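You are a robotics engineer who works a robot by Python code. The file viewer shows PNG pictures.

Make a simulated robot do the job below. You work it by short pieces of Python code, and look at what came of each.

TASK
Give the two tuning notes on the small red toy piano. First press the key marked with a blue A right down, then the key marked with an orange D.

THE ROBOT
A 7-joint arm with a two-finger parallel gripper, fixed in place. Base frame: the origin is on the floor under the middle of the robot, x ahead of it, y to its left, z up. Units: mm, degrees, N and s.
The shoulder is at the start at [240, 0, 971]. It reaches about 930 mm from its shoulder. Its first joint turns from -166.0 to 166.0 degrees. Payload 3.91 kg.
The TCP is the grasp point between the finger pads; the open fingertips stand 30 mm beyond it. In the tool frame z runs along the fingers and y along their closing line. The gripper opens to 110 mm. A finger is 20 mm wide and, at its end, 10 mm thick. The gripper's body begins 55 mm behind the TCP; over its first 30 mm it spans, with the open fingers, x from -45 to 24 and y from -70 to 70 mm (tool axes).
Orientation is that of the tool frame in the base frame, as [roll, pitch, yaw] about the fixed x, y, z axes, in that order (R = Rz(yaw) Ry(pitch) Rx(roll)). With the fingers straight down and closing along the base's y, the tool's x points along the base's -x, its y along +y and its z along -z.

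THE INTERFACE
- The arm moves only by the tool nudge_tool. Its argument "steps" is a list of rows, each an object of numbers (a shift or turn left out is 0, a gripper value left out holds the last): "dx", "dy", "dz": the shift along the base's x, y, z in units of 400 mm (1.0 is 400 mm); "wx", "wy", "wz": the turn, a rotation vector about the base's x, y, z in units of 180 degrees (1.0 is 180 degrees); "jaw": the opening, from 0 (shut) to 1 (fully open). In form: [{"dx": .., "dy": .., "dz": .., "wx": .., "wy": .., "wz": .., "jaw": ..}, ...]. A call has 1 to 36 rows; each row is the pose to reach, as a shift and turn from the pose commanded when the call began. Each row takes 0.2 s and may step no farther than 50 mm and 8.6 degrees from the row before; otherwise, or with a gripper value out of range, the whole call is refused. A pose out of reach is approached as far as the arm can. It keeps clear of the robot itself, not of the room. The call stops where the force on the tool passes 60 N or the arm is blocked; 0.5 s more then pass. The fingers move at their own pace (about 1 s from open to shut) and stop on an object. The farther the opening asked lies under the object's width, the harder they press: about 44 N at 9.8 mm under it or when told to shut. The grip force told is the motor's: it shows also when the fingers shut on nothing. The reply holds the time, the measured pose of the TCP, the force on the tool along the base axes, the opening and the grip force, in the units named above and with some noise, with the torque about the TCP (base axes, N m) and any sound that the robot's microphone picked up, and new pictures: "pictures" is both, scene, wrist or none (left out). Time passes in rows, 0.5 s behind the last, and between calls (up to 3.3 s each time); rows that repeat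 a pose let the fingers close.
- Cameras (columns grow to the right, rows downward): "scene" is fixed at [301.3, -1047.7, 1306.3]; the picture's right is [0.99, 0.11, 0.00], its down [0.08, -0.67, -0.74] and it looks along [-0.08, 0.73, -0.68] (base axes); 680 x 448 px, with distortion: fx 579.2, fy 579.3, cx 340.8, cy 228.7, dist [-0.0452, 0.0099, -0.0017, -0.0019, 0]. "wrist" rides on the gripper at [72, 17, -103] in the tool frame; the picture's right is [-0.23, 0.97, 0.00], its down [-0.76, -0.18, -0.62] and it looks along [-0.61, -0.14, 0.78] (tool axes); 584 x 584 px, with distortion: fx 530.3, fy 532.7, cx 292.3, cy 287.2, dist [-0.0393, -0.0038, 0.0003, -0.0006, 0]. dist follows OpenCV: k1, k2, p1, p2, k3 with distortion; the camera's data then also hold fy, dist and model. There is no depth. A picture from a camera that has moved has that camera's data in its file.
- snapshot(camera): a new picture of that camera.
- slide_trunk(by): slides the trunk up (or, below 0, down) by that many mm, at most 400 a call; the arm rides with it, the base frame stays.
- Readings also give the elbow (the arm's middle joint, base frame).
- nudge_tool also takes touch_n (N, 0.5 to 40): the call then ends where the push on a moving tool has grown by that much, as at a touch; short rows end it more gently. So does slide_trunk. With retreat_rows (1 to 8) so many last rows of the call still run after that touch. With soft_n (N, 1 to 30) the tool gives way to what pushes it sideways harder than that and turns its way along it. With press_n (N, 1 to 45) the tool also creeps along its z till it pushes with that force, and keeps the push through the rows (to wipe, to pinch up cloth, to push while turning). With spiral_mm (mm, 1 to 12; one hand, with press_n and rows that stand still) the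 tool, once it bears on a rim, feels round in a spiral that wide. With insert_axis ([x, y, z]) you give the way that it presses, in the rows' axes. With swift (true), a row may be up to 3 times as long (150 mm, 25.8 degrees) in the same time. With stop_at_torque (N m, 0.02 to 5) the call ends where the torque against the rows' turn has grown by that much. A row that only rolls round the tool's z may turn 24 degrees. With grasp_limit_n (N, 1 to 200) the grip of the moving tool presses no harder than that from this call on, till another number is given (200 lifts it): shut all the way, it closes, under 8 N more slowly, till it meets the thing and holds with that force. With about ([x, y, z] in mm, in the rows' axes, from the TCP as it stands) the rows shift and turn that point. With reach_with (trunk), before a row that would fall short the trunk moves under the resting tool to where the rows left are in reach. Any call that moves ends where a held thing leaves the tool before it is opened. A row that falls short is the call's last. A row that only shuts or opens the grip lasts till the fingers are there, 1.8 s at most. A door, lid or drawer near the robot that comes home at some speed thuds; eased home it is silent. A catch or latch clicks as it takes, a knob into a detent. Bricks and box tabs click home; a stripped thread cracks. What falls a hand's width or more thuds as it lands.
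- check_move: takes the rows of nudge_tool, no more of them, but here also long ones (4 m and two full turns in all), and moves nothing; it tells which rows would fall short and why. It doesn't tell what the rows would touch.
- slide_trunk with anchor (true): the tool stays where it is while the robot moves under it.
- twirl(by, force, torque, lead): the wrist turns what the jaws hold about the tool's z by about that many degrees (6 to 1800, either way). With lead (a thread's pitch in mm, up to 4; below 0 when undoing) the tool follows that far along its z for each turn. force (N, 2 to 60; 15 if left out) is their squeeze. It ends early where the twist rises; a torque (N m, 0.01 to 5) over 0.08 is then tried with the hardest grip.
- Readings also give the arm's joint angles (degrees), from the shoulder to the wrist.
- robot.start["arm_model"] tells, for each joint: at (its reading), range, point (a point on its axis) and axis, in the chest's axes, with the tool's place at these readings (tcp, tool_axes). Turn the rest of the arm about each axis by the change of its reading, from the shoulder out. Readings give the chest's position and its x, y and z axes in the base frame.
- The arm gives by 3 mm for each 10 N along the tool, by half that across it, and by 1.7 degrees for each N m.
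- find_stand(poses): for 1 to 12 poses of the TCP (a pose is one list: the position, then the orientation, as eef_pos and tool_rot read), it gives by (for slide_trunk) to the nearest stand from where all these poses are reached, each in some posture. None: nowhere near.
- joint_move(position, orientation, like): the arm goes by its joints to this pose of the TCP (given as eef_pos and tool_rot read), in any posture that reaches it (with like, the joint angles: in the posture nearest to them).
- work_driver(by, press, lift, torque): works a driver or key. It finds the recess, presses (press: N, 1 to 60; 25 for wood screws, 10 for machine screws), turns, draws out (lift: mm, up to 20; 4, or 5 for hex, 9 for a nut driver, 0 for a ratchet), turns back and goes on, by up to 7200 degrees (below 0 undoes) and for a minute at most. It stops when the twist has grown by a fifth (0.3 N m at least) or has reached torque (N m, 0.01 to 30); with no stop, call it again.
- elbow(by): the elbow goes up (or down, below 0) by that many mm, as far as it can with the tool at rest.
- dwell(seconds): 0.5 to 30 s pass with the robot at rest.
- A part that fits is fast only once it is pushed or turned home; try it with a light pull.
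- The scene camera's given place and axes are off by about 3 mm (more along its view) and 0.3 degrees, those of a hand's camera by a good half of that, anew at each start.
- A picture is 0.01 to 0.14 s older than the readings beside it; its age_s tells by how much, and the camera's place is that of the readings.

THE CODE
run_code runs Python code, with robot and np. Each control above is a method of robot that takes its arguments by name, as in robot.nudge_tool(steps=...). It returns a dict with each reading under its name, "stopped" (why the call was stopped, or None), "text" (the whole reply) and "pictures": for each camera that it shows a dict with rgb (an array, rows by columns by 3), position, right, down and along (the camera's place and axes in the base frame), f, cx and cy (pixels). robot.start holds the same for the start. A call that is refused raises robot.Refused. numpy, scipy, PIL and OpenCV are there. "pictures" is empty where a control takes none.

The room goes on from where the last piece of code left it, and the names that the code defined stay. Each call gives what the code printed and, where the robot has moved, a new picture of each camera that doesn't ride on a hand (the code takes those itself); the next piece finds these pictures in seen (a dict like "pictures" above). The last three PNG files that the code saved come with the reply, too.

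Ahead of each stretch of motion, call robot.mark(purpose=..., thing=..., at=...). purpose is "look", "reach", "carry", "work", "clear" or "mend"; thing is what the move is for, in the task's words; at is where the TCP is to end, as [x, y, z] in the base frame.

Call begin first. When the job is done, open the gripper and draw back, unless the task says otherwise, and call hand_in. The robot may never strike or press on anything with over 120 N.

Request:
begin()

```text
The code runs in /workdir/runs/start0.
t: 0.0
eef_pos: [-9.2, -482.3, 934.1]
tool_rot: [180.0, -0.1, -180.0]
wrist_force: [0.7, 0.3, -0.6]
wrist_torque: [-0.01, -0.04, 0.02]
opening: 110.1
finger_force: 0.2
joint angles: [71.8, 104.8, 80.5, 87.7, 75.3, 99.8, 17.9]
elbow: [314.6, -340.8, 1067.9]
trunk travel left (down, up): [-486.0, 196.0]
chest position: [139.3, 0.4, 971.5]
chest axes: [[1.0, 0.0, 0.0], [0.0, 1.0, 0.0], [0.0, 0.0, 1.0]]
at 0 s; pictures: scene
```

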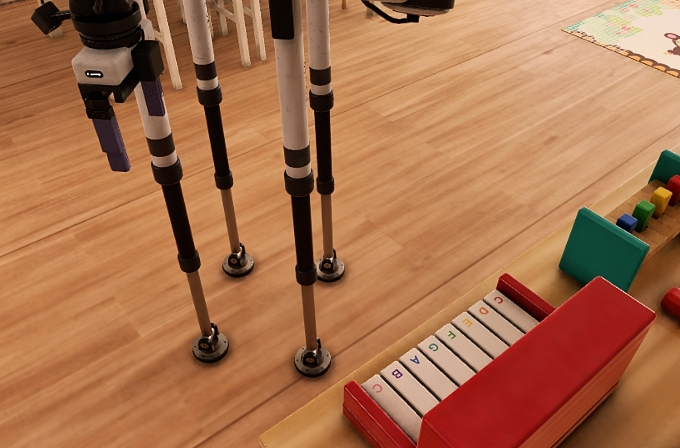

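```python
from PIL import Image
import cv2
print({k:(v if k!='pictures' else list(v.keys())) for k,v in robot.start.items()})
s=robot.snapshot(camera='scene'); w=robot.snapshot(camera='wrist')
print(s['text'])
S=s['pictures']['scene']; W=w['pictures']['wrist']
print({k:v for k,v in S.items() if k!='rgb'}); print({k:v for k,v in W.items() if k!='rgb'})
im=Image.fromarray(S['rgb']); im.crop((330,250,680,448)).resize((1400,792),Image.LANCZOS).save('s.png')
Image.fromarray(W['rgb']).save('w.png')
```

```text
{'stopped': None, 'text': 't: 0.0\neef_pos: [-9.2, -482.3, 934.1]\ntool_rot: [180.0, -0.1, -180.0]\nwrist_force: [0.7, 0.3, -0.6]\nwrist_torque: [-0.01, -0.04, 0.02]\nopening: 110.1\nfinger_force: 0.2\njoint angles: [71.8, 104.8, 80.5, 87.7, 75.3, 99.8, 17.9]\nelbow: [314.6, -340.8, 1067.9]\ntrunk travel left (down, up): [-486.0, 196.0]\nchest position: [139.3, 0.4, 971.5]\nchest axes: [[1.0, 0.0, 0.0], [0.0, 1.0, 0.0], [0.0, 0.0, 1.0]]', 't': 0.0, 'eef_pos': [-9.2, -482.3, 934.1], 'tool_rot': [180.0, -0.1, -180.0], 'wrist_force': [0.7, 0.3, -0.6], 'wrist_torque': [-0.01, -0.04, 0.02], 'opening': 110.1, 'finger_force': 0.2, 'joint angles': [71.8, 104.8, 80.5, 87.7, 75.3, 99.8, 17.9], 'elbow': [314.6, -340.8, 1067.9], 'trunk travel left (down, up)': [-486.0, 196.0], 'chest position': [139.3, 0.4, 971.5], 'chest axes': [[1.0, 0.0, 0.0], [0.0, 1.0, 0.0], [0.0, 0.0, 1.0]], 'pictures': ['scene', 'wrist'], 'arm_model': {'at': [71.82, 104.83, 80.48, 87.72, 75.34, 99.79, 17.94], 'range': [[-164.0, 164.0], [-66.0, 124.0], [-147.0, 147.0], [2.0, 147.0], [-164.0, 164.0], [-115.0, 115.0], [-172.0, 172.0]], 'point': [[100.0, 0.0, 100.0], [100.0, 0.0, 0.0], [132.6, -99.2, 27.6], [175.1, -340.1, 97.8], [79.0, -407.1, 126.1], [-150.5, -481.5, 167.7], [-150.5, -481.4, 97.7]], 'axis': [[0.0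, 0.0, -1.0], [-0.9501, -0.312, 0.0], [0.3016, -0.9184, 0.2559], [-0.0783, -0.2914, -0.9534], [-0.9375, -0.3038, 0.1699], [0.3083, -0.9513, -0.0001], [0.0001, 0.0001, -1.0]], 'slides': [False, False, False, False, False, False, False], 'tcp': [-150.5, -481.4, -37.3], 'tool_axes': [[-1.0, -0.0003, -0.0001], [-0.0003, 1.0, 0.0001], [0.0001, 0.0001, -1.0]]}}
taken
{'position': array([  301.3, -1047.7,  1306.3]), 'right': array([0.9937, 0.1117, 0.    ]), 'down': array([ 0.0755, -0.6715, -0.7372]), 'along': array([-0.0823,  0.7326, -0.6757]), 'f': 579.2, 'cx': 340.8, 'cy': 228.7, 'fy': 579.3, 'dist': array([-0.0452,  0.0099, -0.0017, -0.0019,  0.    ]), 'model': 'radial', 'age_s': 0.056}
{'position': array([ -82.7, -464.6, 1038.2]), 'right': array([ 0.2262,  0.9741, -0.001 ]), 'down': array([ 0.762 , -0.1763,  0.6231]), 'along': array([ 0.6068, -0.1417, -0.7821]), 'f': 530.3, 'cx': 292.3, 'cy': 287.2, 'fy': 532.7, 'dist': array([-0.0393, -0.0038,  0.0003, -0.0006,  0.    ]), 'model': 'radial', 'age_s': 0.035}
at 0 s; pictures: s.png, w.png
```

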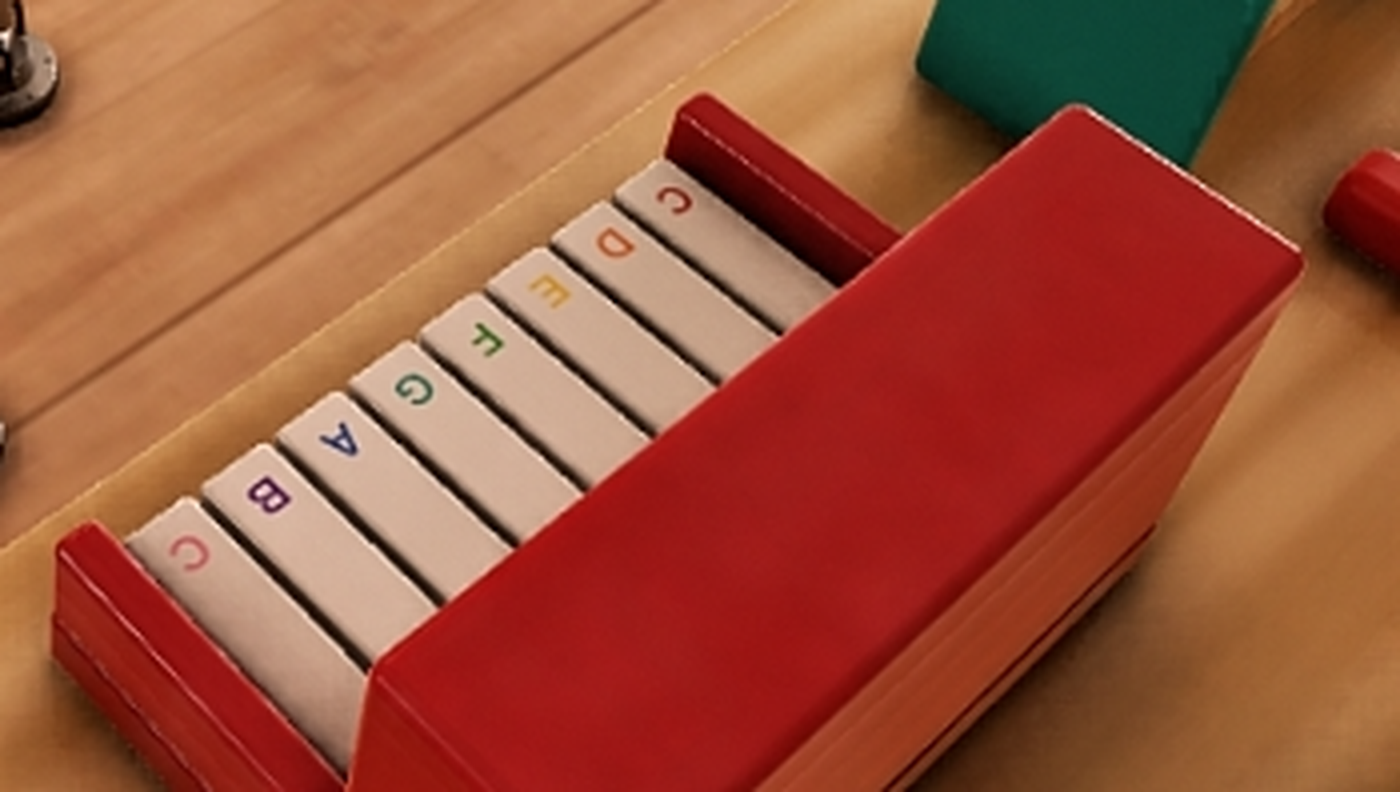

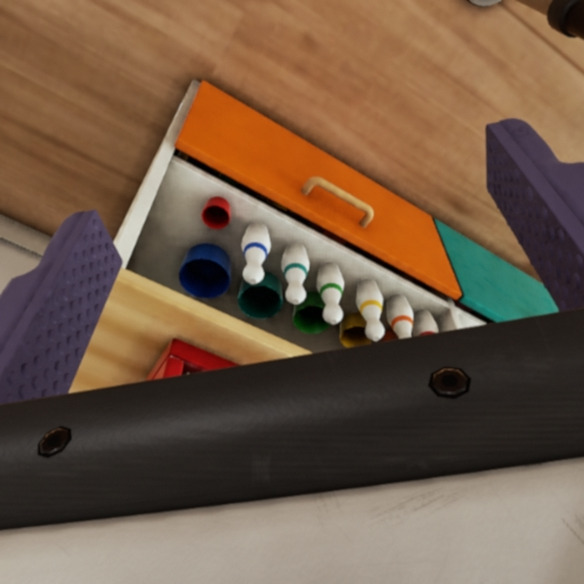

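```python
def ray(P,u,v):
    K=np.array([[P['f'],0,P['cx']],[0,P['fy'],P['cy']],[0,0,1]])
    x,y=cv2.undistortPoints(np.array([[[u,v]]],float),K,np.array(P['dist']))[0,0]
    d=x*P['right']+y*P['down']+P['along']
    return np.array(P['position']),d/np.linalg.norm(d)
def onz(P,u,v,z):
    o,d=ray(P,u,v); return o+d*(z-o[2])/d[2]
def tri(*rays):
    A=np.zeros((3,3));b=np.zeros(3)
    for o,d in rays:
        M=np.eye(3)-np.outer(d,d);A+=M;b+=M@o
    p=np.linalg.solve(A,b)
    return p,[np.linalg.norm(np.cross(p-o,d)) for o,d in rays]
def proj(P,p):
    q=np.array(p,float)-P['position']; c=np.array([q@P['right'],q@P['down'],q@P['along']])
    K=np.array([[P['f'],0,P['cx']],[0,P['fy'],P['cy']],[0,0,1]])
    return cv2.projectPoints(c[None],np.zeros(3),np.zeros(3),K,np.array(P['dist']))[0][0,0]
def crop(P,box,k,name):
    Image.fromarray(P['rgb']).crop(box).resize(((box[2]-box[0])*k,(box[3]-box[1])*k),Image.BICUBIC).save(name)
crop(W,(100,250,260,400),6,'w.png')
crop(S,(250,350,420,448),8,'s.png')
print(tri(ray(W,173,339),ray(S,345,386)))
print(tri(ray(W,121,268),ray(S,260,435)))
```

```text
(array([ 253.66422475, -655.03512006,  666.26213164]), [np.float64(11.195611081449162), np.float64(11.195611081449165)])
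(array([ 167.47626067, -698.84941727,  628.57576571]), [np.float64(8.544029277833832), np.float64(8.544029277833554)])
at 0 s; pictures: w.png, s.png
```

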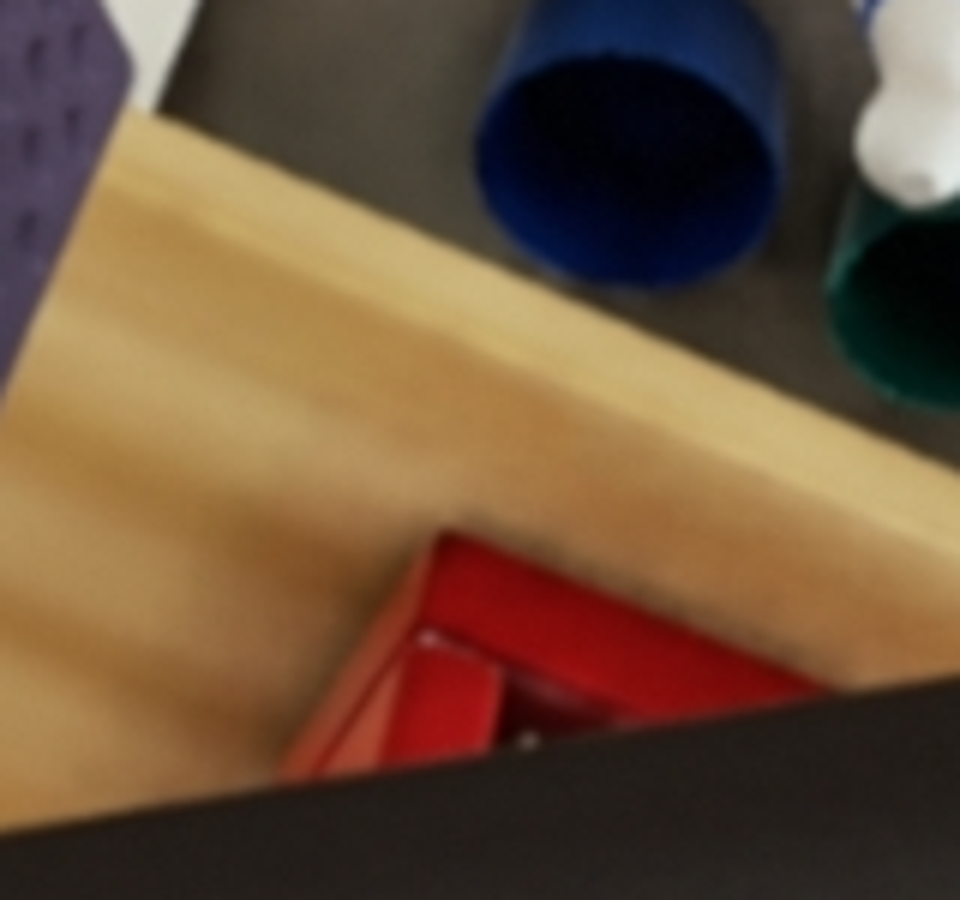

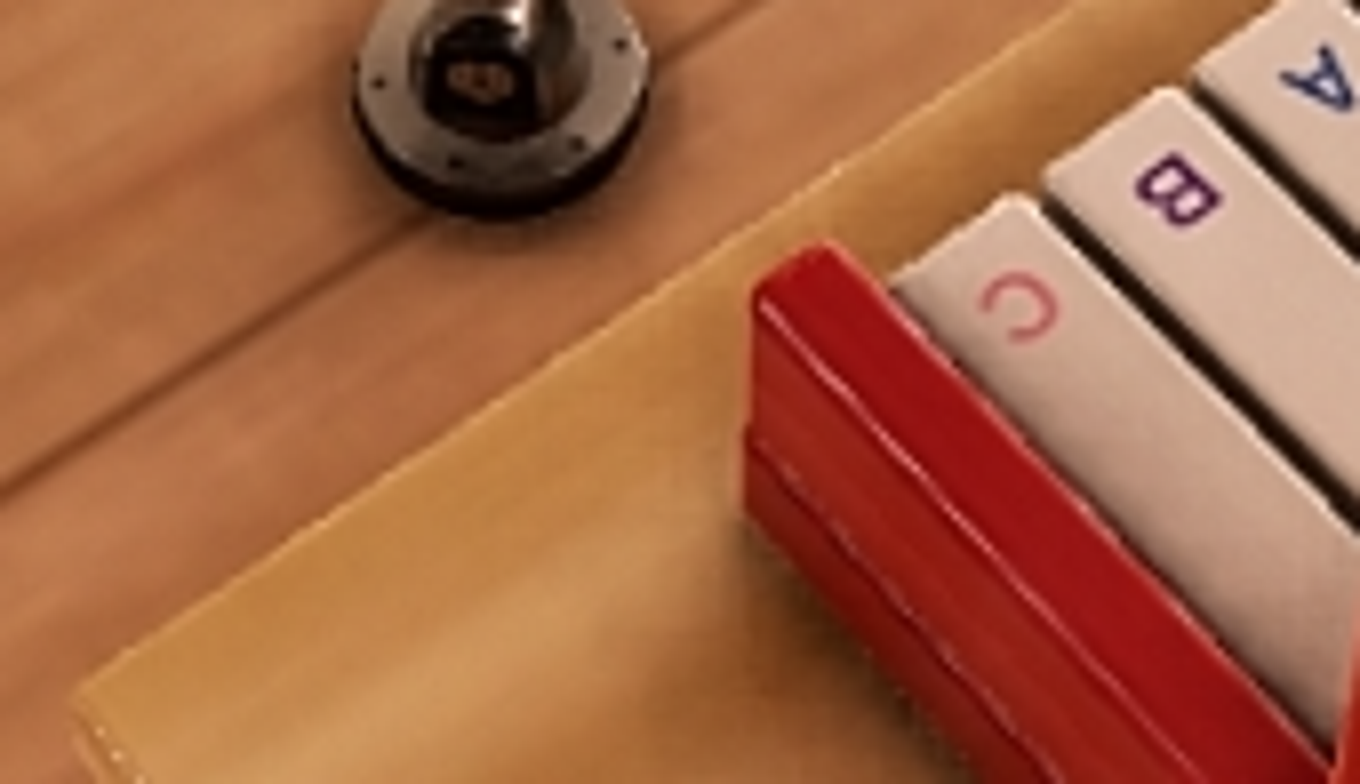

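```python
print(tri(ray(W,173.3,338.2),ray(S,342.6,413.5)))
print(tri(ray(W,169.8,354.2),ray(S,342.9,403.5)))
def sc(x,y): return (330+x/4-.5,250+y/4-.5)
for z in (650,660,670,680):
    print(z)
    for n,p in dict(C2=(190,553),B=(268,496),A=(340,440),G=(413,389),F=(486,340),E=(550,291),D=(615,243),C=(675,201),cheek=(60,545)).items():
        print('  ',n,onz(S,*sc(*p),z).round(1))
for z in (740,760,780,800):
    print(z,[onz(S,*sc(*p),z).round(0) for p in [(375,660),(1075,102),(1303,255)]])
```

```text
(array([ 261.55365406, -671.36846993,  642.88630969]), [np.float64(0.10667416105085502), np.float64(0.10667416105097317)])
(array([ 261.7126736 , -670.80045037,  665.80852869]), [np.float64(0.002662543660075596), np.float64(0.0026625436600378636)])
650
   C2 [ 302.1 -633.9  650. ]
   B [ 326.3 -609.6  650. ]
   A [ 349.5 -584.8  650. ]
   G [ 374.1 -561.1  650. ]
   F [ 399.7 -537.3  650. ]
   E [ 423.1 -513.   650. ]
   D [ 447.8 -488.1  650. ]
   C [ 471.5 -465.4  650. ]
   cheek [ 260.  -635.6  650. ]
660
   C2 [ 302.1 -640.2  660. ]
   B [ 325.9 -616.2  660. ]
   A [ 348.8 -591.9  660. ]
   G [ 373.  -568.5  660. ]
   F [ 398.2 -545.1  660. ]
   E [ 421.3 -521.1  660. ]
   D [ 445.6 -496.7  660. ]
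   C [ 468.9 -474.3  660. ]
   cheek [ 260.6 -641.8  660. ]
670
   C2 [ 302.1 -646.5  670. ]
   B [ 325.5 -622.9  670. ]
   A [ 348.1 -598.9  670. ]
   G [ 371.9 -575.9  670. ]
   F [ 396.7 -552.9  670. ]
   E [ 419.4 -529.3  670. ]
   D [ 443.4 -505.2  670. ]
   C [ 466.3 -483.2  670. ]
   cheek [ 261.2 -648.1  670. ]
680
   C2 [ 302.1 -652.8  680. ]
   B [ 325.2 -629.6  680. ]
   A [ 347.3 -606.   680. ]
   G [ 370.8 -583.3  680. ]
   F [ 395.2 -560.7  680. ]
   E [ 417.5 -537.4  680. ]
   D [ 441.1 -513.7  680. ]
   C [ 463.7 -492.   680. ]
   cheek [ 261.8 -654.4  680. ]
740 [array([ 354., -718.,  740.]), array([ 587., -487.,  740.]), array([ 646., -547.,  740.])]
760 [array([ 352., -730.,  760.]), array([ 577., -507.,  760.]), array([ 634., -565.,  760.])]
780 [array([ 350., -742.,  780.]), array([ 567., -527.,  780.]), array([ 622., -583.,  780.])]
800 [array([ 348., -753.,  800.]), array([ 557., -546.,  800.]), array([ 609., -600.,  800.])]
at 0 s; pictures: none, as the robot has not moved
```

```python
from scipy.spatial.transform import Rotation as Rot
zk=688
pts=np.array([onz(S,*sc(*p),zk) for p in [(190,553),(268,496),(340,440),(413,389),(486,340),(550,291),(615,243),(675,201)]])
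u=np.polyfit(np.arange(8),pts,1)[0]; print(u,np.linalg.norm(u),np.degrees(np.arctan2(u[1],u[0])))
u/=np.linalg.norm(u); back=np.array([u[1],-u[0],0])
A0=pts[2]; D0=pts[6]; print(A0,D0)
for p in [(275,438),(342,390),(440,603),(512,548)]:
    q=onz(S,*sc(*p),zk)-A0; print(q@u,q@back)
print('base corner',(np.array([261.6,-671,zk])-A0)@u,(np.array([261.6,-671,zk])-A0)@back)
def rows(d,w=(0,0,0),n=10,jaw=None):
    out=[]
    for i in range(1,n+1):
        t=i/n; s=t*t*(3-2*t)
        r=dict(dx=d[0]*s/400,dy=d[1]*s/400,dz=d[2]*s/400,wx=w[0]*s/180,wy=w[1]*s/180,wz=w[2]*s/180)
        if jaw is not None: r['jaw']=float(jaw[0]+(jaw[1]-jaw[0])*min(1,t/0.7))
        out.append({k:float(v) for k,v in r.items()})
    return out
hover=A0+8*back+np.array([0,0,90])
ang=np.degrees(np.arctan2(back[1],back[0]))
st=rows(hover-np.array(robot.start['eef_pos']),(0,0,ang),14,(1,0))
print(hover,ang)
print(robot.check_move(steps=st)['text'])
last=dict(st[-1]); l2=dict(last); l2['dz']-=80/400; l3=dict(l2); l3['dx']+=92/400; l3['dy']+=92/400
print(robot.check_move(steps=[last,l2,l3])['text'])
```

```text
[2.28740066e+01 2.27189982e+01 6.77820422e-14] 32.239309213553994 44.805204974997785
[ 346.73537512 -611.60776355  688.        ] [ 439.34858982 -520.52920841  688.        ]
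-15.654706667584776 -13.48417849147786
13.891654449056134 -13.648650892905065
-16.953665184039483 61.29221533844673
13.854715642573195 61.711488926925135
base corner -102.25775079261543 -17.855594395691874
[ 352.37296446 -617.28381732  778.        ] -45.194795025002215
every row is in reach
every row is in reach
at 0 s; pictures: scene
```

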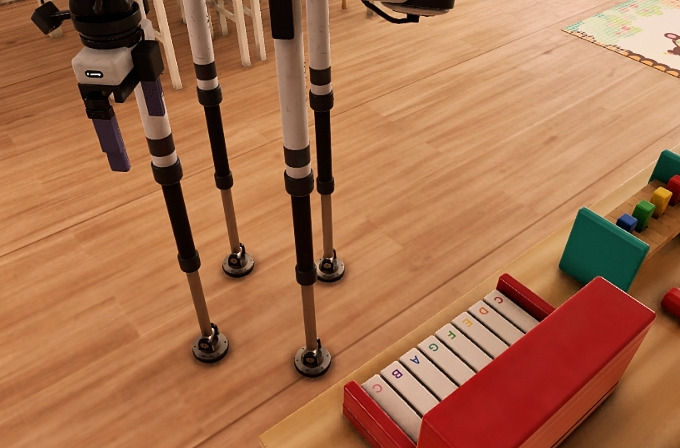

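```python
robot.mark(purpose='reach',thing='key marked with a blue A',at=[float(x) for x in hover])
r=robot.nudge_tool(steps=st,pictures='both'); print(r['text'])
W1=r['pictures']['wrist']; S1=r['pictures']['scene']
crop(W1,(0,0,584,584),2,'w.png'); crop(S1,(330,200,560,448),4,'s.png')
```

```text
t: 3.3
eef_pos: [351.7, -615.7, 777.6]
tool_rot: [-180.0, -0.2, 134.8]
wrist_force: [-0.5, 0.3, 0.0]
wrist_torque: [0.01, -0.04, 0.0]
opening: 0.0
finger_force: 33.5
joint angles: [44.0, 90.6, 89.3, 71.4, 89.5, 90.9, 109.8]
elbow: [476.6, -275.9, 975.8]
joints allow a turn about the tool's z of: [60.0, -280.0]
trunk travel left (down, up): [-486.0, 196.0]
chest position: [139.4, 0.4, 971.5]
chest axes: [[1.0, 0.0, -0.0001], [0.0, 1.0, 0.0], [0.0001, 0.0, 1.0]]
at 3 s; pictures: scene, w.png, s.png
```

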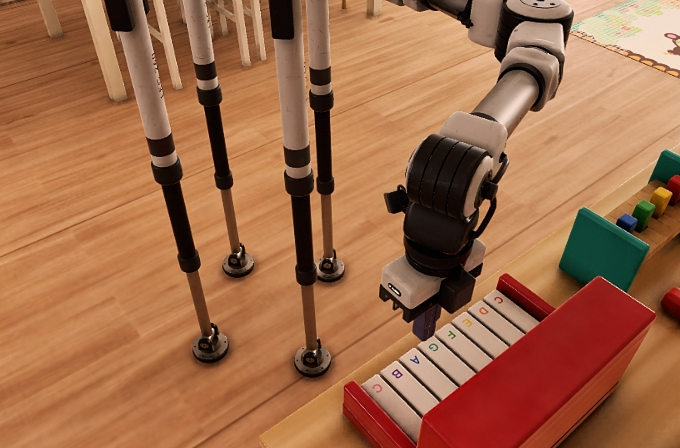

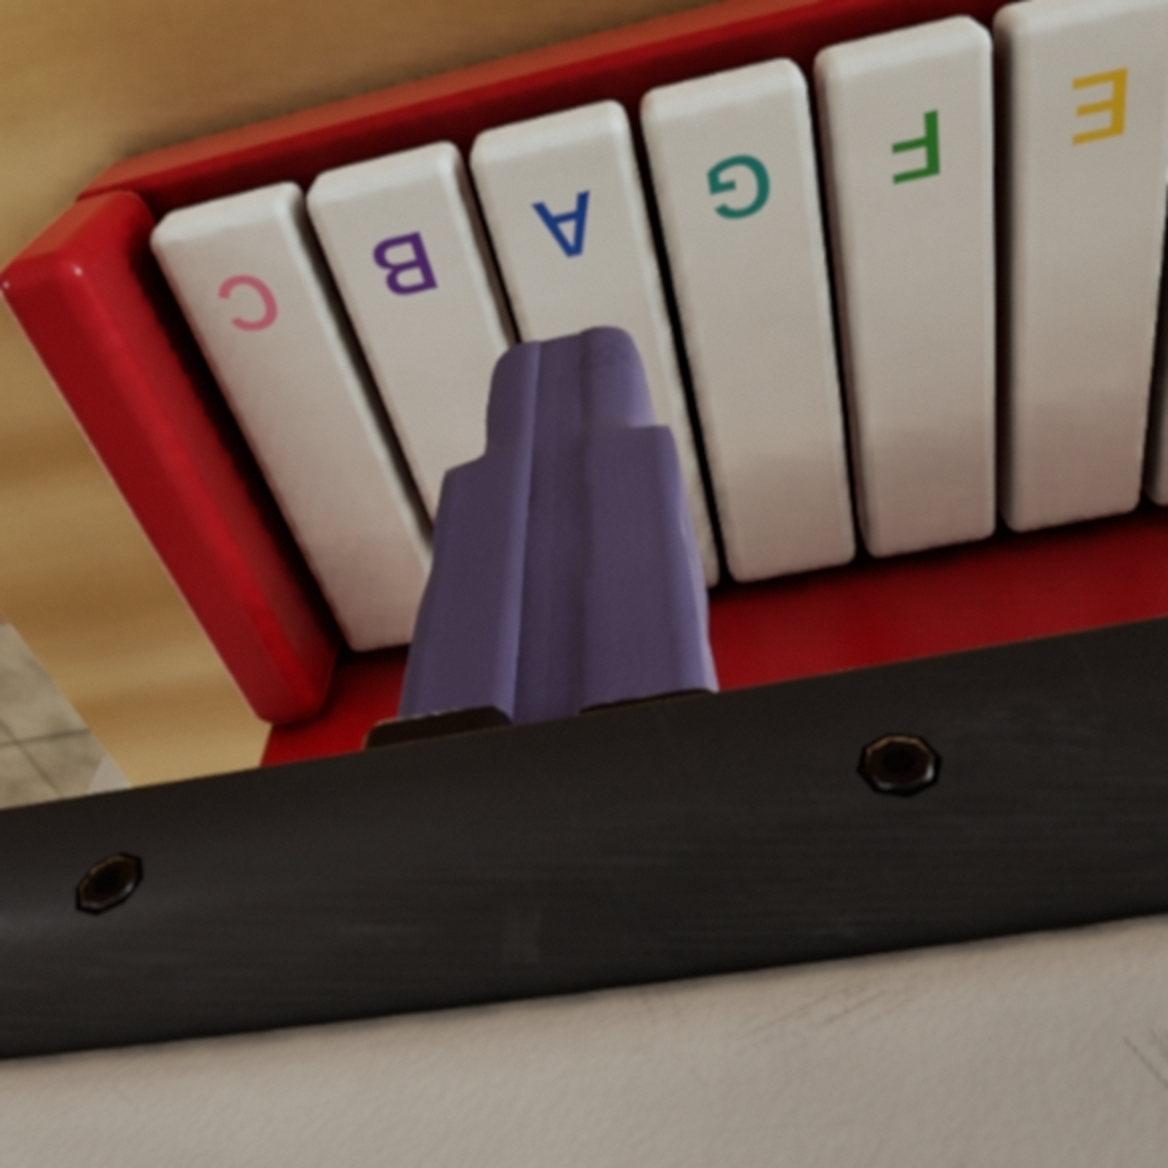

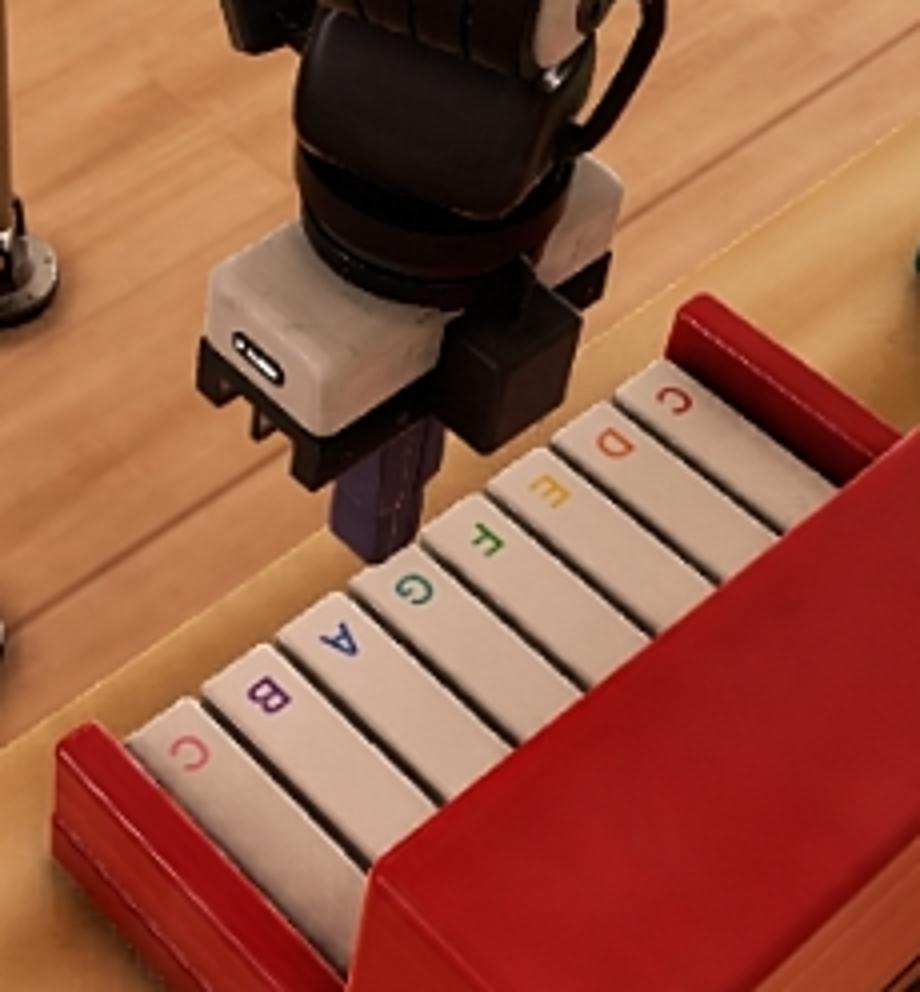

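```python
w=robot.snapshot(camera='wrist'); W2=w['pictures']['wrist']
print(W1['position'],W2['position'],W1['along'],W2['along'], {k:v for k,v in w.items() if k!='pictures'})
def wc(x,y): return (x/2-.5,y/2-.5)
L=dict(C2=((190,553),(248,303)),B=((268,496),(405,264)),A=((340,440),(567,222)),G=((413,389),(738,186)),F=((486,340),(920,150)),E=((550,291),(1101,106)))
for n,(a,b) in L.items(): print(n,tri(ray(S,*sc(*a)),ray(W1,*wc(*b))))
def ortho(P,c,z,name,k=5,ur=(-110,130),br=(-40,110)):
    us=np.arange(ur[0],ur[1],1/k); bs=np.arange(br[0],br[1],1/k)
    U,B=np.meshgrid(us,bs); X=np.array([c[0],c[1],z])+U[...,None]*u+B[...,None]*back
    q=X.reshape(-1,3)-P['position']; C=np.stack([q@P['right'],q@P['down'],q@P['along']],1)
    K=np.array([[P['f'],0,P['cx']],[0,P['fy'],P['cy']],[0,0,1]])
    m=cv2.projectPoints(C,np.zeros(3),np.zeros(3),K,np.array(P['dist']))[0].reshape(*U.shape,2).astype(np.float32)
    im=cv2.remap(np.ascontiguousarray(P['rgb']),m[...,0],m[...,1],cv2.INTER_CUBIC)
    o=im.copy(); x0=int(-ur[0]*k); y0=int(-br[0]*k)
    cv2.rectangle(o,(x0-10*k,y0-10*k),(x0+10*k,y0+10*k),(0,255,0),1)
    Image.fromarray(o).save(name); return im,us,bs
ow=ortho(W2,hover,688,'ow.png'); os_=ortho(S,hover,688,'os.png')
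R=Rot.from_euler('xyz',r['tool_rot'],degrees=True).as_matrix(); p=np.array(r['eef_pos'])
for t in [(10,-10,30),(10,0,30),(10,10,30),(-10,-10,30),(-10,10,30)]:
    print(t,(proj(W1,p+R@t)+.5)*2,(proj(S1,p+R@t)+.5-[330,200])*4)
```

```text
[ 313.3 -552.6  881.4] [ 313.3 -552.6  881.4] [ 0.3258 -0.5296 -0.7832] [ 0.3258 -0.5296 -0.7832] {'stopped': None, 'text': 'taken', 'taken': ''}
C2 (array([ 302.33534916, -659.26942594,  690.1860386 ]), [np.float64(0.27069786018734804), np.float64(0.2706978601874724)])
B (array([ 324.91524191, -636.43589797,  690.28105112]), [np.float64(0.15125660795177762), np.float64(0.15125660795179274)])
A (array([ 346.63729184, -613.55311399,  690.78824741]), [np.float64(0.10729504019827375), np.float64(0.10729504019821928)])
G (array([ 369.38915329, -591.73103673,  691.24126405]), [np.float64(0.15901192796312766), np.float64(0.1590119279633393)])
F (array([ 393.09526073, -569.58217668,  691.14046943]), [np.float64(0.46708826962921834), np.float64(0.46708826962918787)])
E (array([ 414.8557875 , -546.96309326,  691.06385295]), [np.float64(0.7066026740292362), np.float64(0.7066026740293108)])
(10, -10, 30) [496.04857426 347.82364305] [326.44606172 532.42387292]
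(10, 0, 30) [566.45526628 332.53135833] [350.60734047 515.74724038]
(10, 10, 30) [638.22235709 317.03920866] [374.44569237 499.28270438]
(-10, -10, 30) [533.32659496 467.38842575] [373.1326715  575.27979448]
(-10, 10, 30) [665.24795667 441.10628049] [421.27166696 541.02914357]
at 3 s; pictures: ow.png, os.png
```

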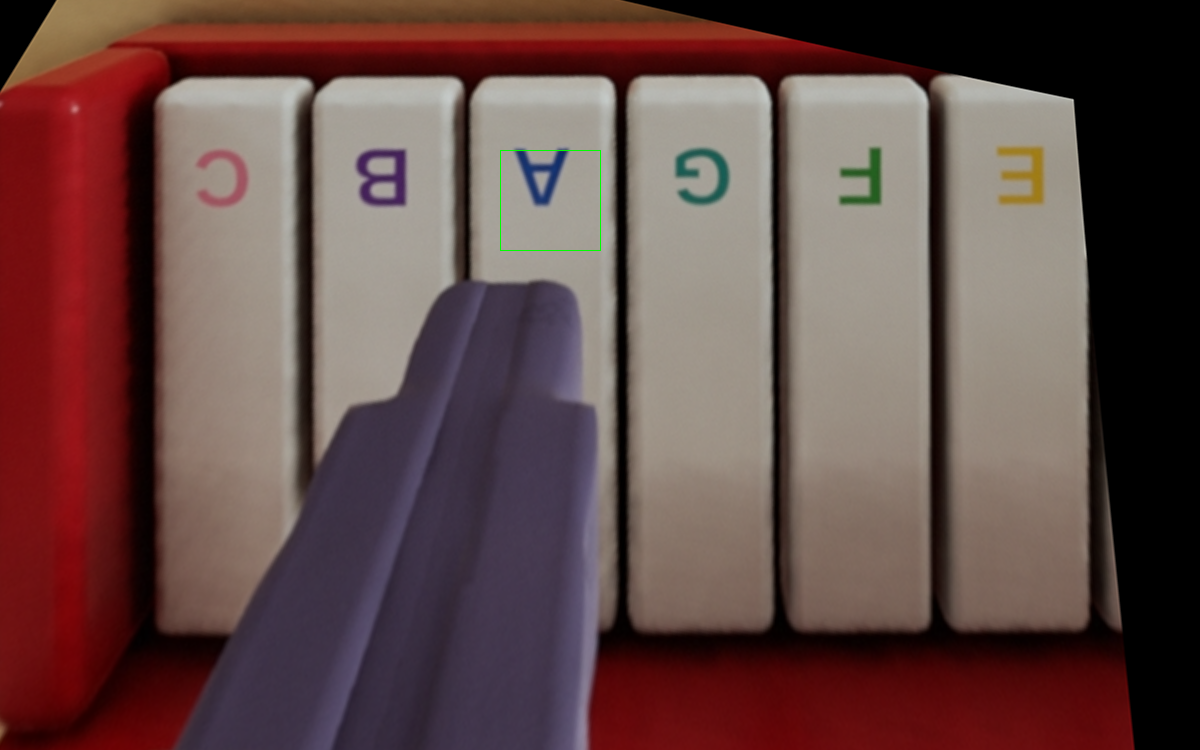

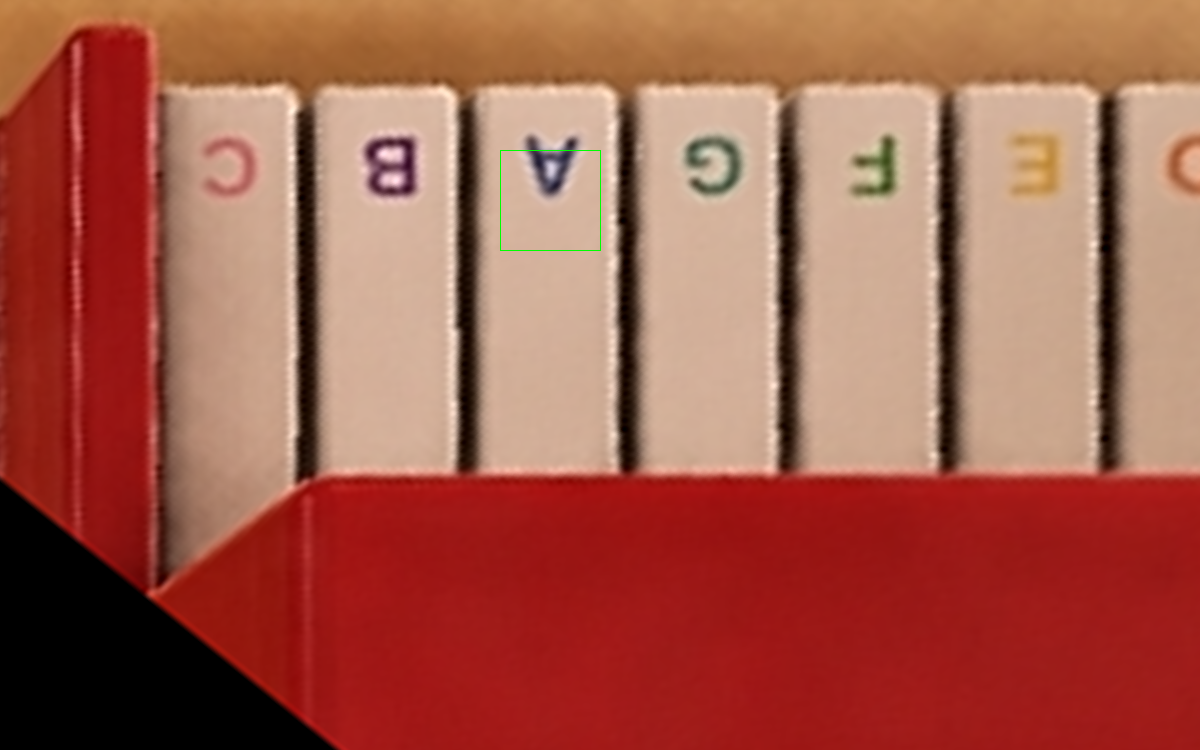

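```python
d1=-1.6*u+np.array([0,0,-49.])
cmd=hover+d1
robot.mark(purpose='reach',thing='key marked with a blue A',at=[float(x) for x in cmd])
r=robot.nudge_tool(steps=rows(d1,n=4)); print(r['eef_pos'],r['wrist_force'],r['stopped'],(np.array(r['eef_pos'])-hover)@u)
robot.mark(purpose='work',thing='key marked with a blue A',at=[float(cmd[0]),float(cmd[1]),710.])
r=robot.nudge_tool(steps=[dict(dz=-3*i/400) for i in range(1,9)],touch_n=6,pictures='both'); print(r['text'])
W3=r['pictures']['wrist']; S3=r['pictures']['scene']
crop(W3,(0,0,584,584),2,'w.png'); crop(S3,(330,250,560,448),4,'s.png')
```

```text
[350.5, -616.0, 728.3] [0.8, 0.1, 0.0] None -0.42417652029820163
t: 6.7
eef_pos: [351.9, -617.9, 710.9]
tool_rot: [-179.9, 0.0, 135.0]
wrist_force: [-0.3, 0.2, 1.6]
wrist_torque: [0.01, 0.0, 0.01]
opening: 0.0
finger_force: 33.0
joint angles: [44.7, 84.9, 91.9, 69.8, 94.1, 86.5, 110.4]
elbow: [469.5, -279.2, 939.3]
joints allow a turn about the tool's z of: [60.0, -280.0]
trunk travel left (down, up): [-489.0, 193.0]
chest position: [139.5, 1.3, 973.2]
chest axes: [[1.0, 0.0, 0.0001], [0.0, 1.0, -0.0002], [-0.0001, 0.0002, 1.0]]
heard: click
stopped in row 8: the force on the tool changed by as much as was asked; the commanded pose now lies on the row's line, as far along as the tool got
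at 7 s; pictures: scene, w.png, s.png
```

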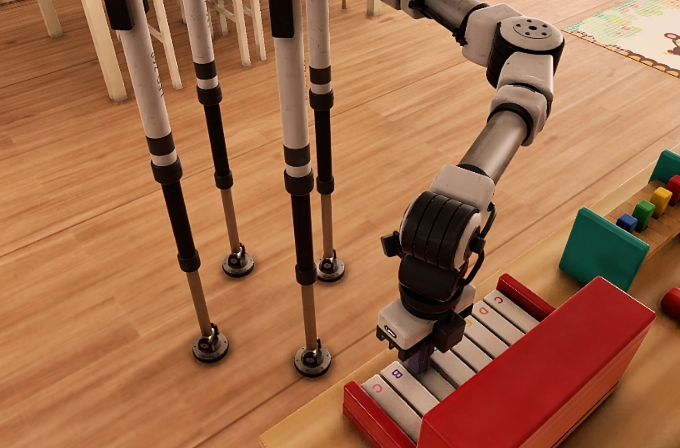

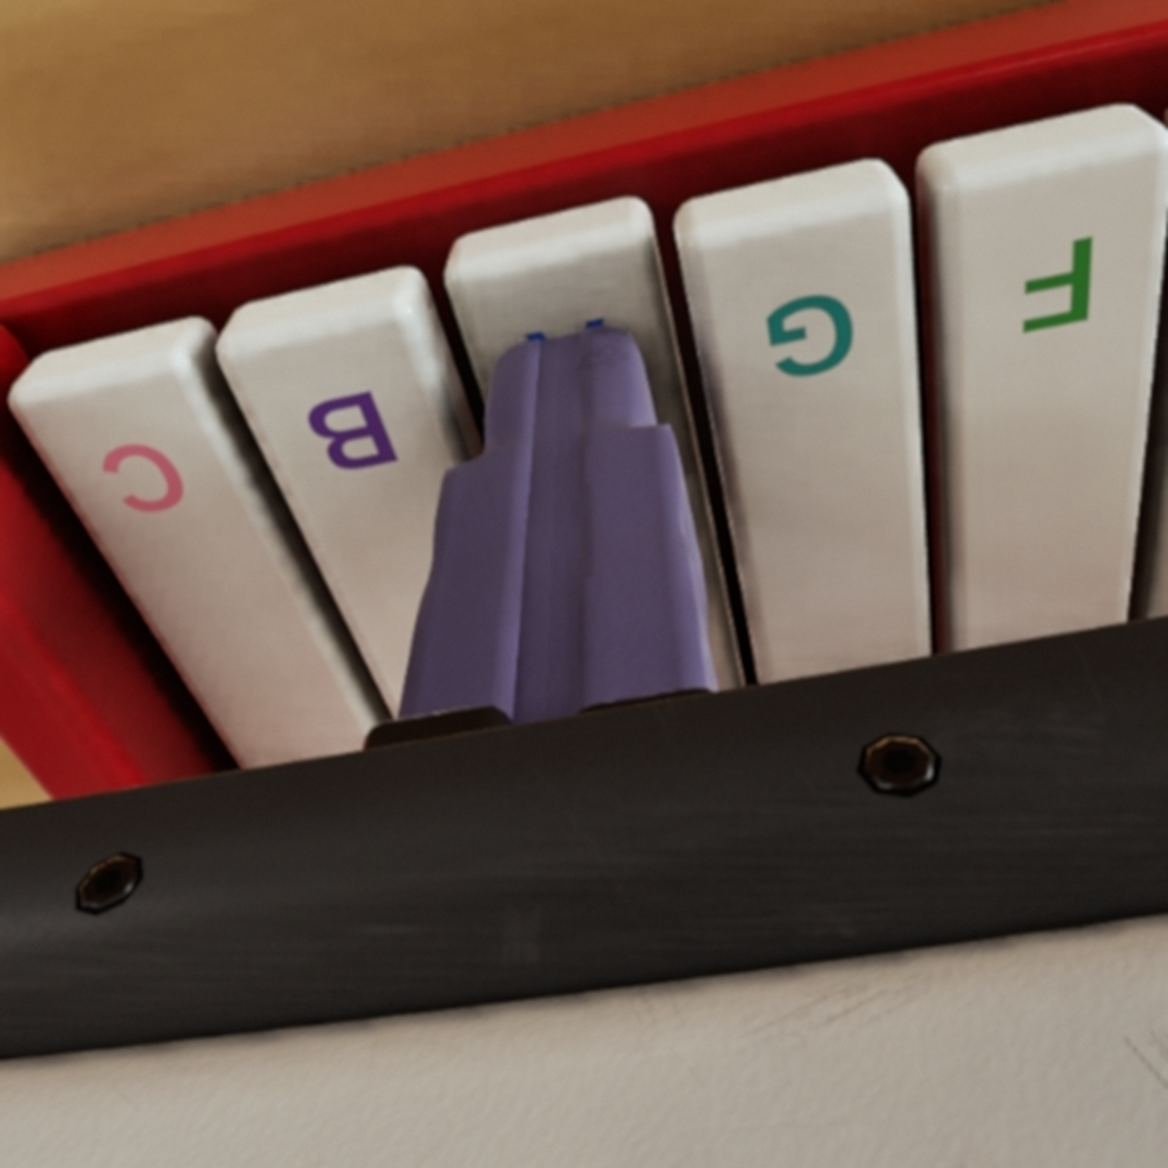

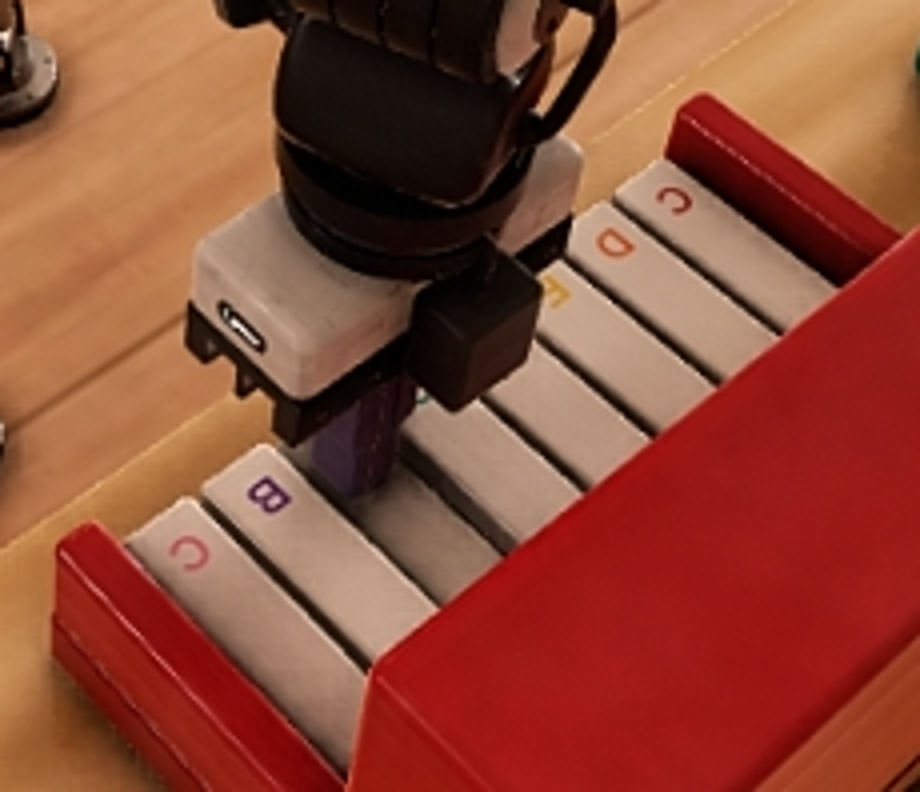

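```python
pA=np.array(r['eef_pos'])
dD=onz(S,*sc(615,243),691)-onz(S,*sc(340,440),691); print(dD@u,dD@back)
path=[(0,7),(0,20),(8,32),(32,38),(64,40),(96,38),(119,33),(127.6,25),(127.6,19)]
robot.mark(purpose='reach',thing='key marked with an orange D',at=[float(x) for x in pA+127.6*u+[0,0,19]])
r=robot.nudge_tool(steps=[dict(dx=float(a*u[0]/400),dy=float(a*u[1]/400),dz=h/400) for a,h in path],pictures='both'); print(r['text'])
W4=r['pictures']['wrist']; S4=r['pictures']['scene']
crop(W4,(0,0,584,584),2,'w.png'); _=ortho(W4,r['eef_pos'],691,'ow.png',ur=(-90,90))
```

```text
129.26239395361253 0.6404393168954705
t: 8.9
eef_pos: [441.5, -525.9, 727.4]
tool_rot: [-179.9, -0.1, 135.0]
wrist_force: [0.0, -0.8, -0.2]
wrist_torque: [0.01, 0.03, 0.01]
opening: 0.0
finger_force: 33.5
joint angles: [24.8, 86.5, 92.3, 88.3, 93.3, 87.5, 111.9]
elbow: [551.0, -182.0, 949.9]
joints allow a turn about the tool's z of: [60.0, -290.0]
trunk travel left (down, up): [-489.0, 193.0]
chest position: [139.6, 1.1, 973.3]
chest axes: [[1.0, 0.0001, 0.0], [-0.0001, 1.0, 0.0002], [0.0, -0.0002, 1.0]]
at 9 s; pictures: scene, w.png, ow.png
```

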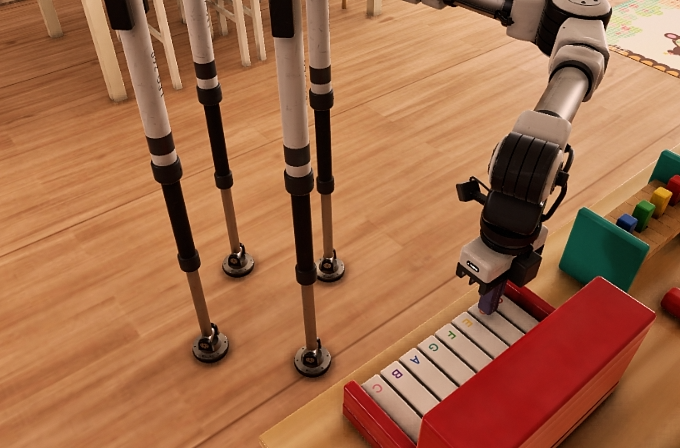

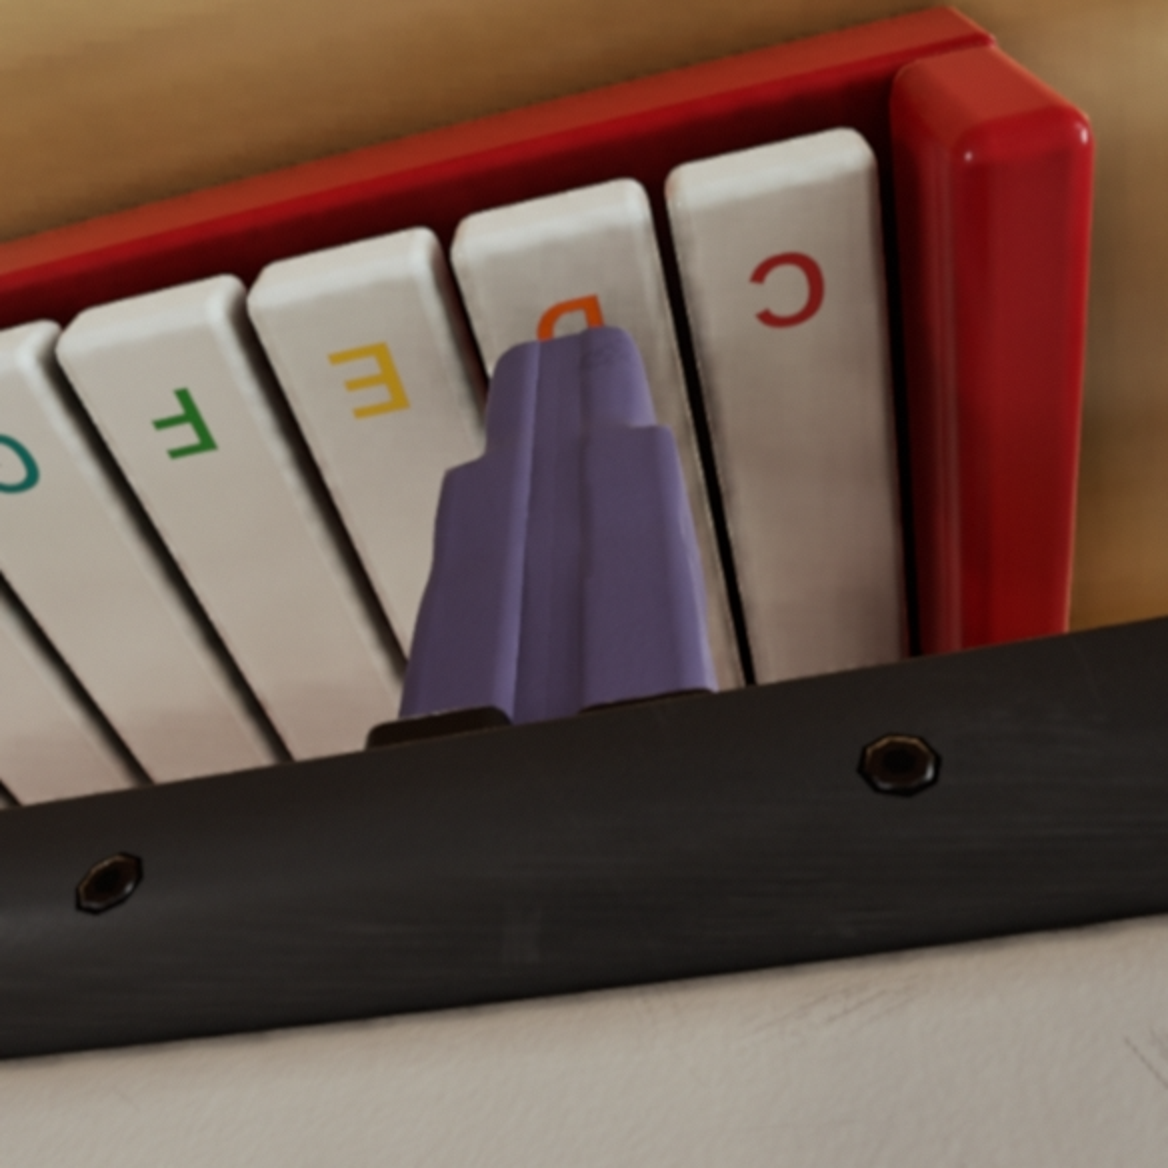

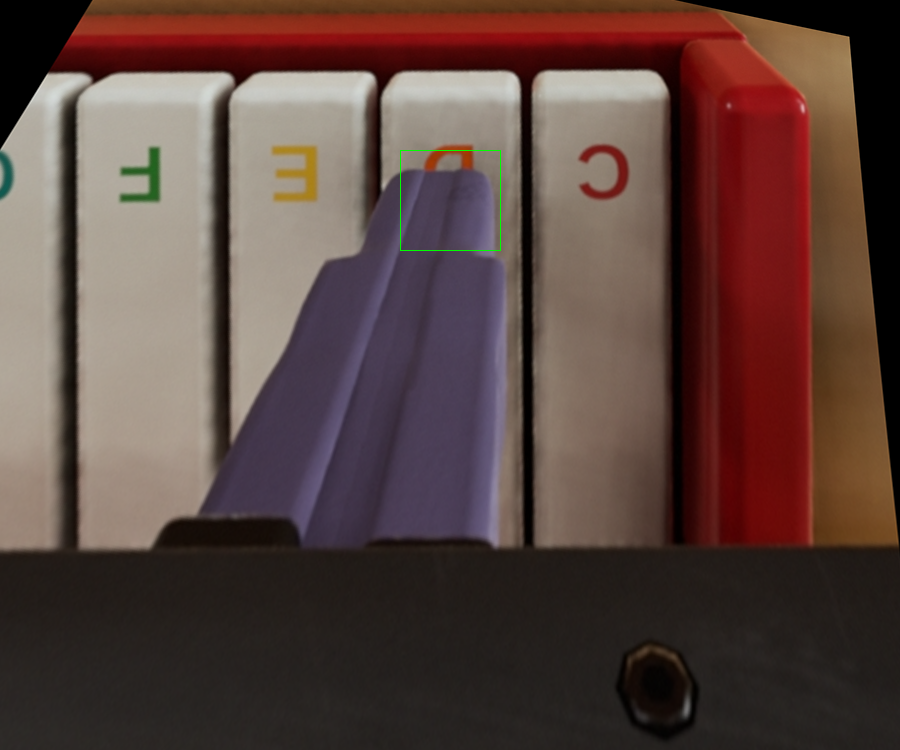

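```python
robot.mark(purpose='work',thing='key marked with an orange D',at=[441.5,-526.5,710.5])
r=robot.nudge_tool(steps=[dict(dz=-3*i/400) for i in range(1,9)],touch_n=6,pictures='both'); print(r['text'])
W5=r['pictures']['wrist']; S5=r['pictures']['scene']
crop(W5,(0,0,584,584),2,'w.png'); crop(S5,(330,250,560,448),4,'s.png')
```

```text
t: 11.2
eef_pos: [440.0, -527.2, 711.0]
tool_rot: [-179.9, -0.1, 135.0]
wrist_force: [-0.6, 0.4, 0.8]
wrist_torque: [-0.03, -0.04, 0.01]
opening: 0.0
finger_force: 33.3
joint angles: [25.0, 85.4, 93.6, 88.0, 94.4, 86.2, 111.8]
elbow: [549.9, -182.2, 944.4]
joints allow a turn about the tool's z of: [60.0, -290.0]
trunk travel left (down, up): [-489.0, 193.0]
chest position: [139.6, 1.2, 973.2]
chest axes: [[1.0, 0.0, 0.0001], [0.0, 1.0, -0.0001], [-0.0001, 0.0001, 1.0]]
heard: click
stopped in row 8: the force on the tool changed by as much as was asked; the commanded pose now lies on the row's line, as far along as the tool got
at 11 s; pictures: scene, w.png, s.png
```

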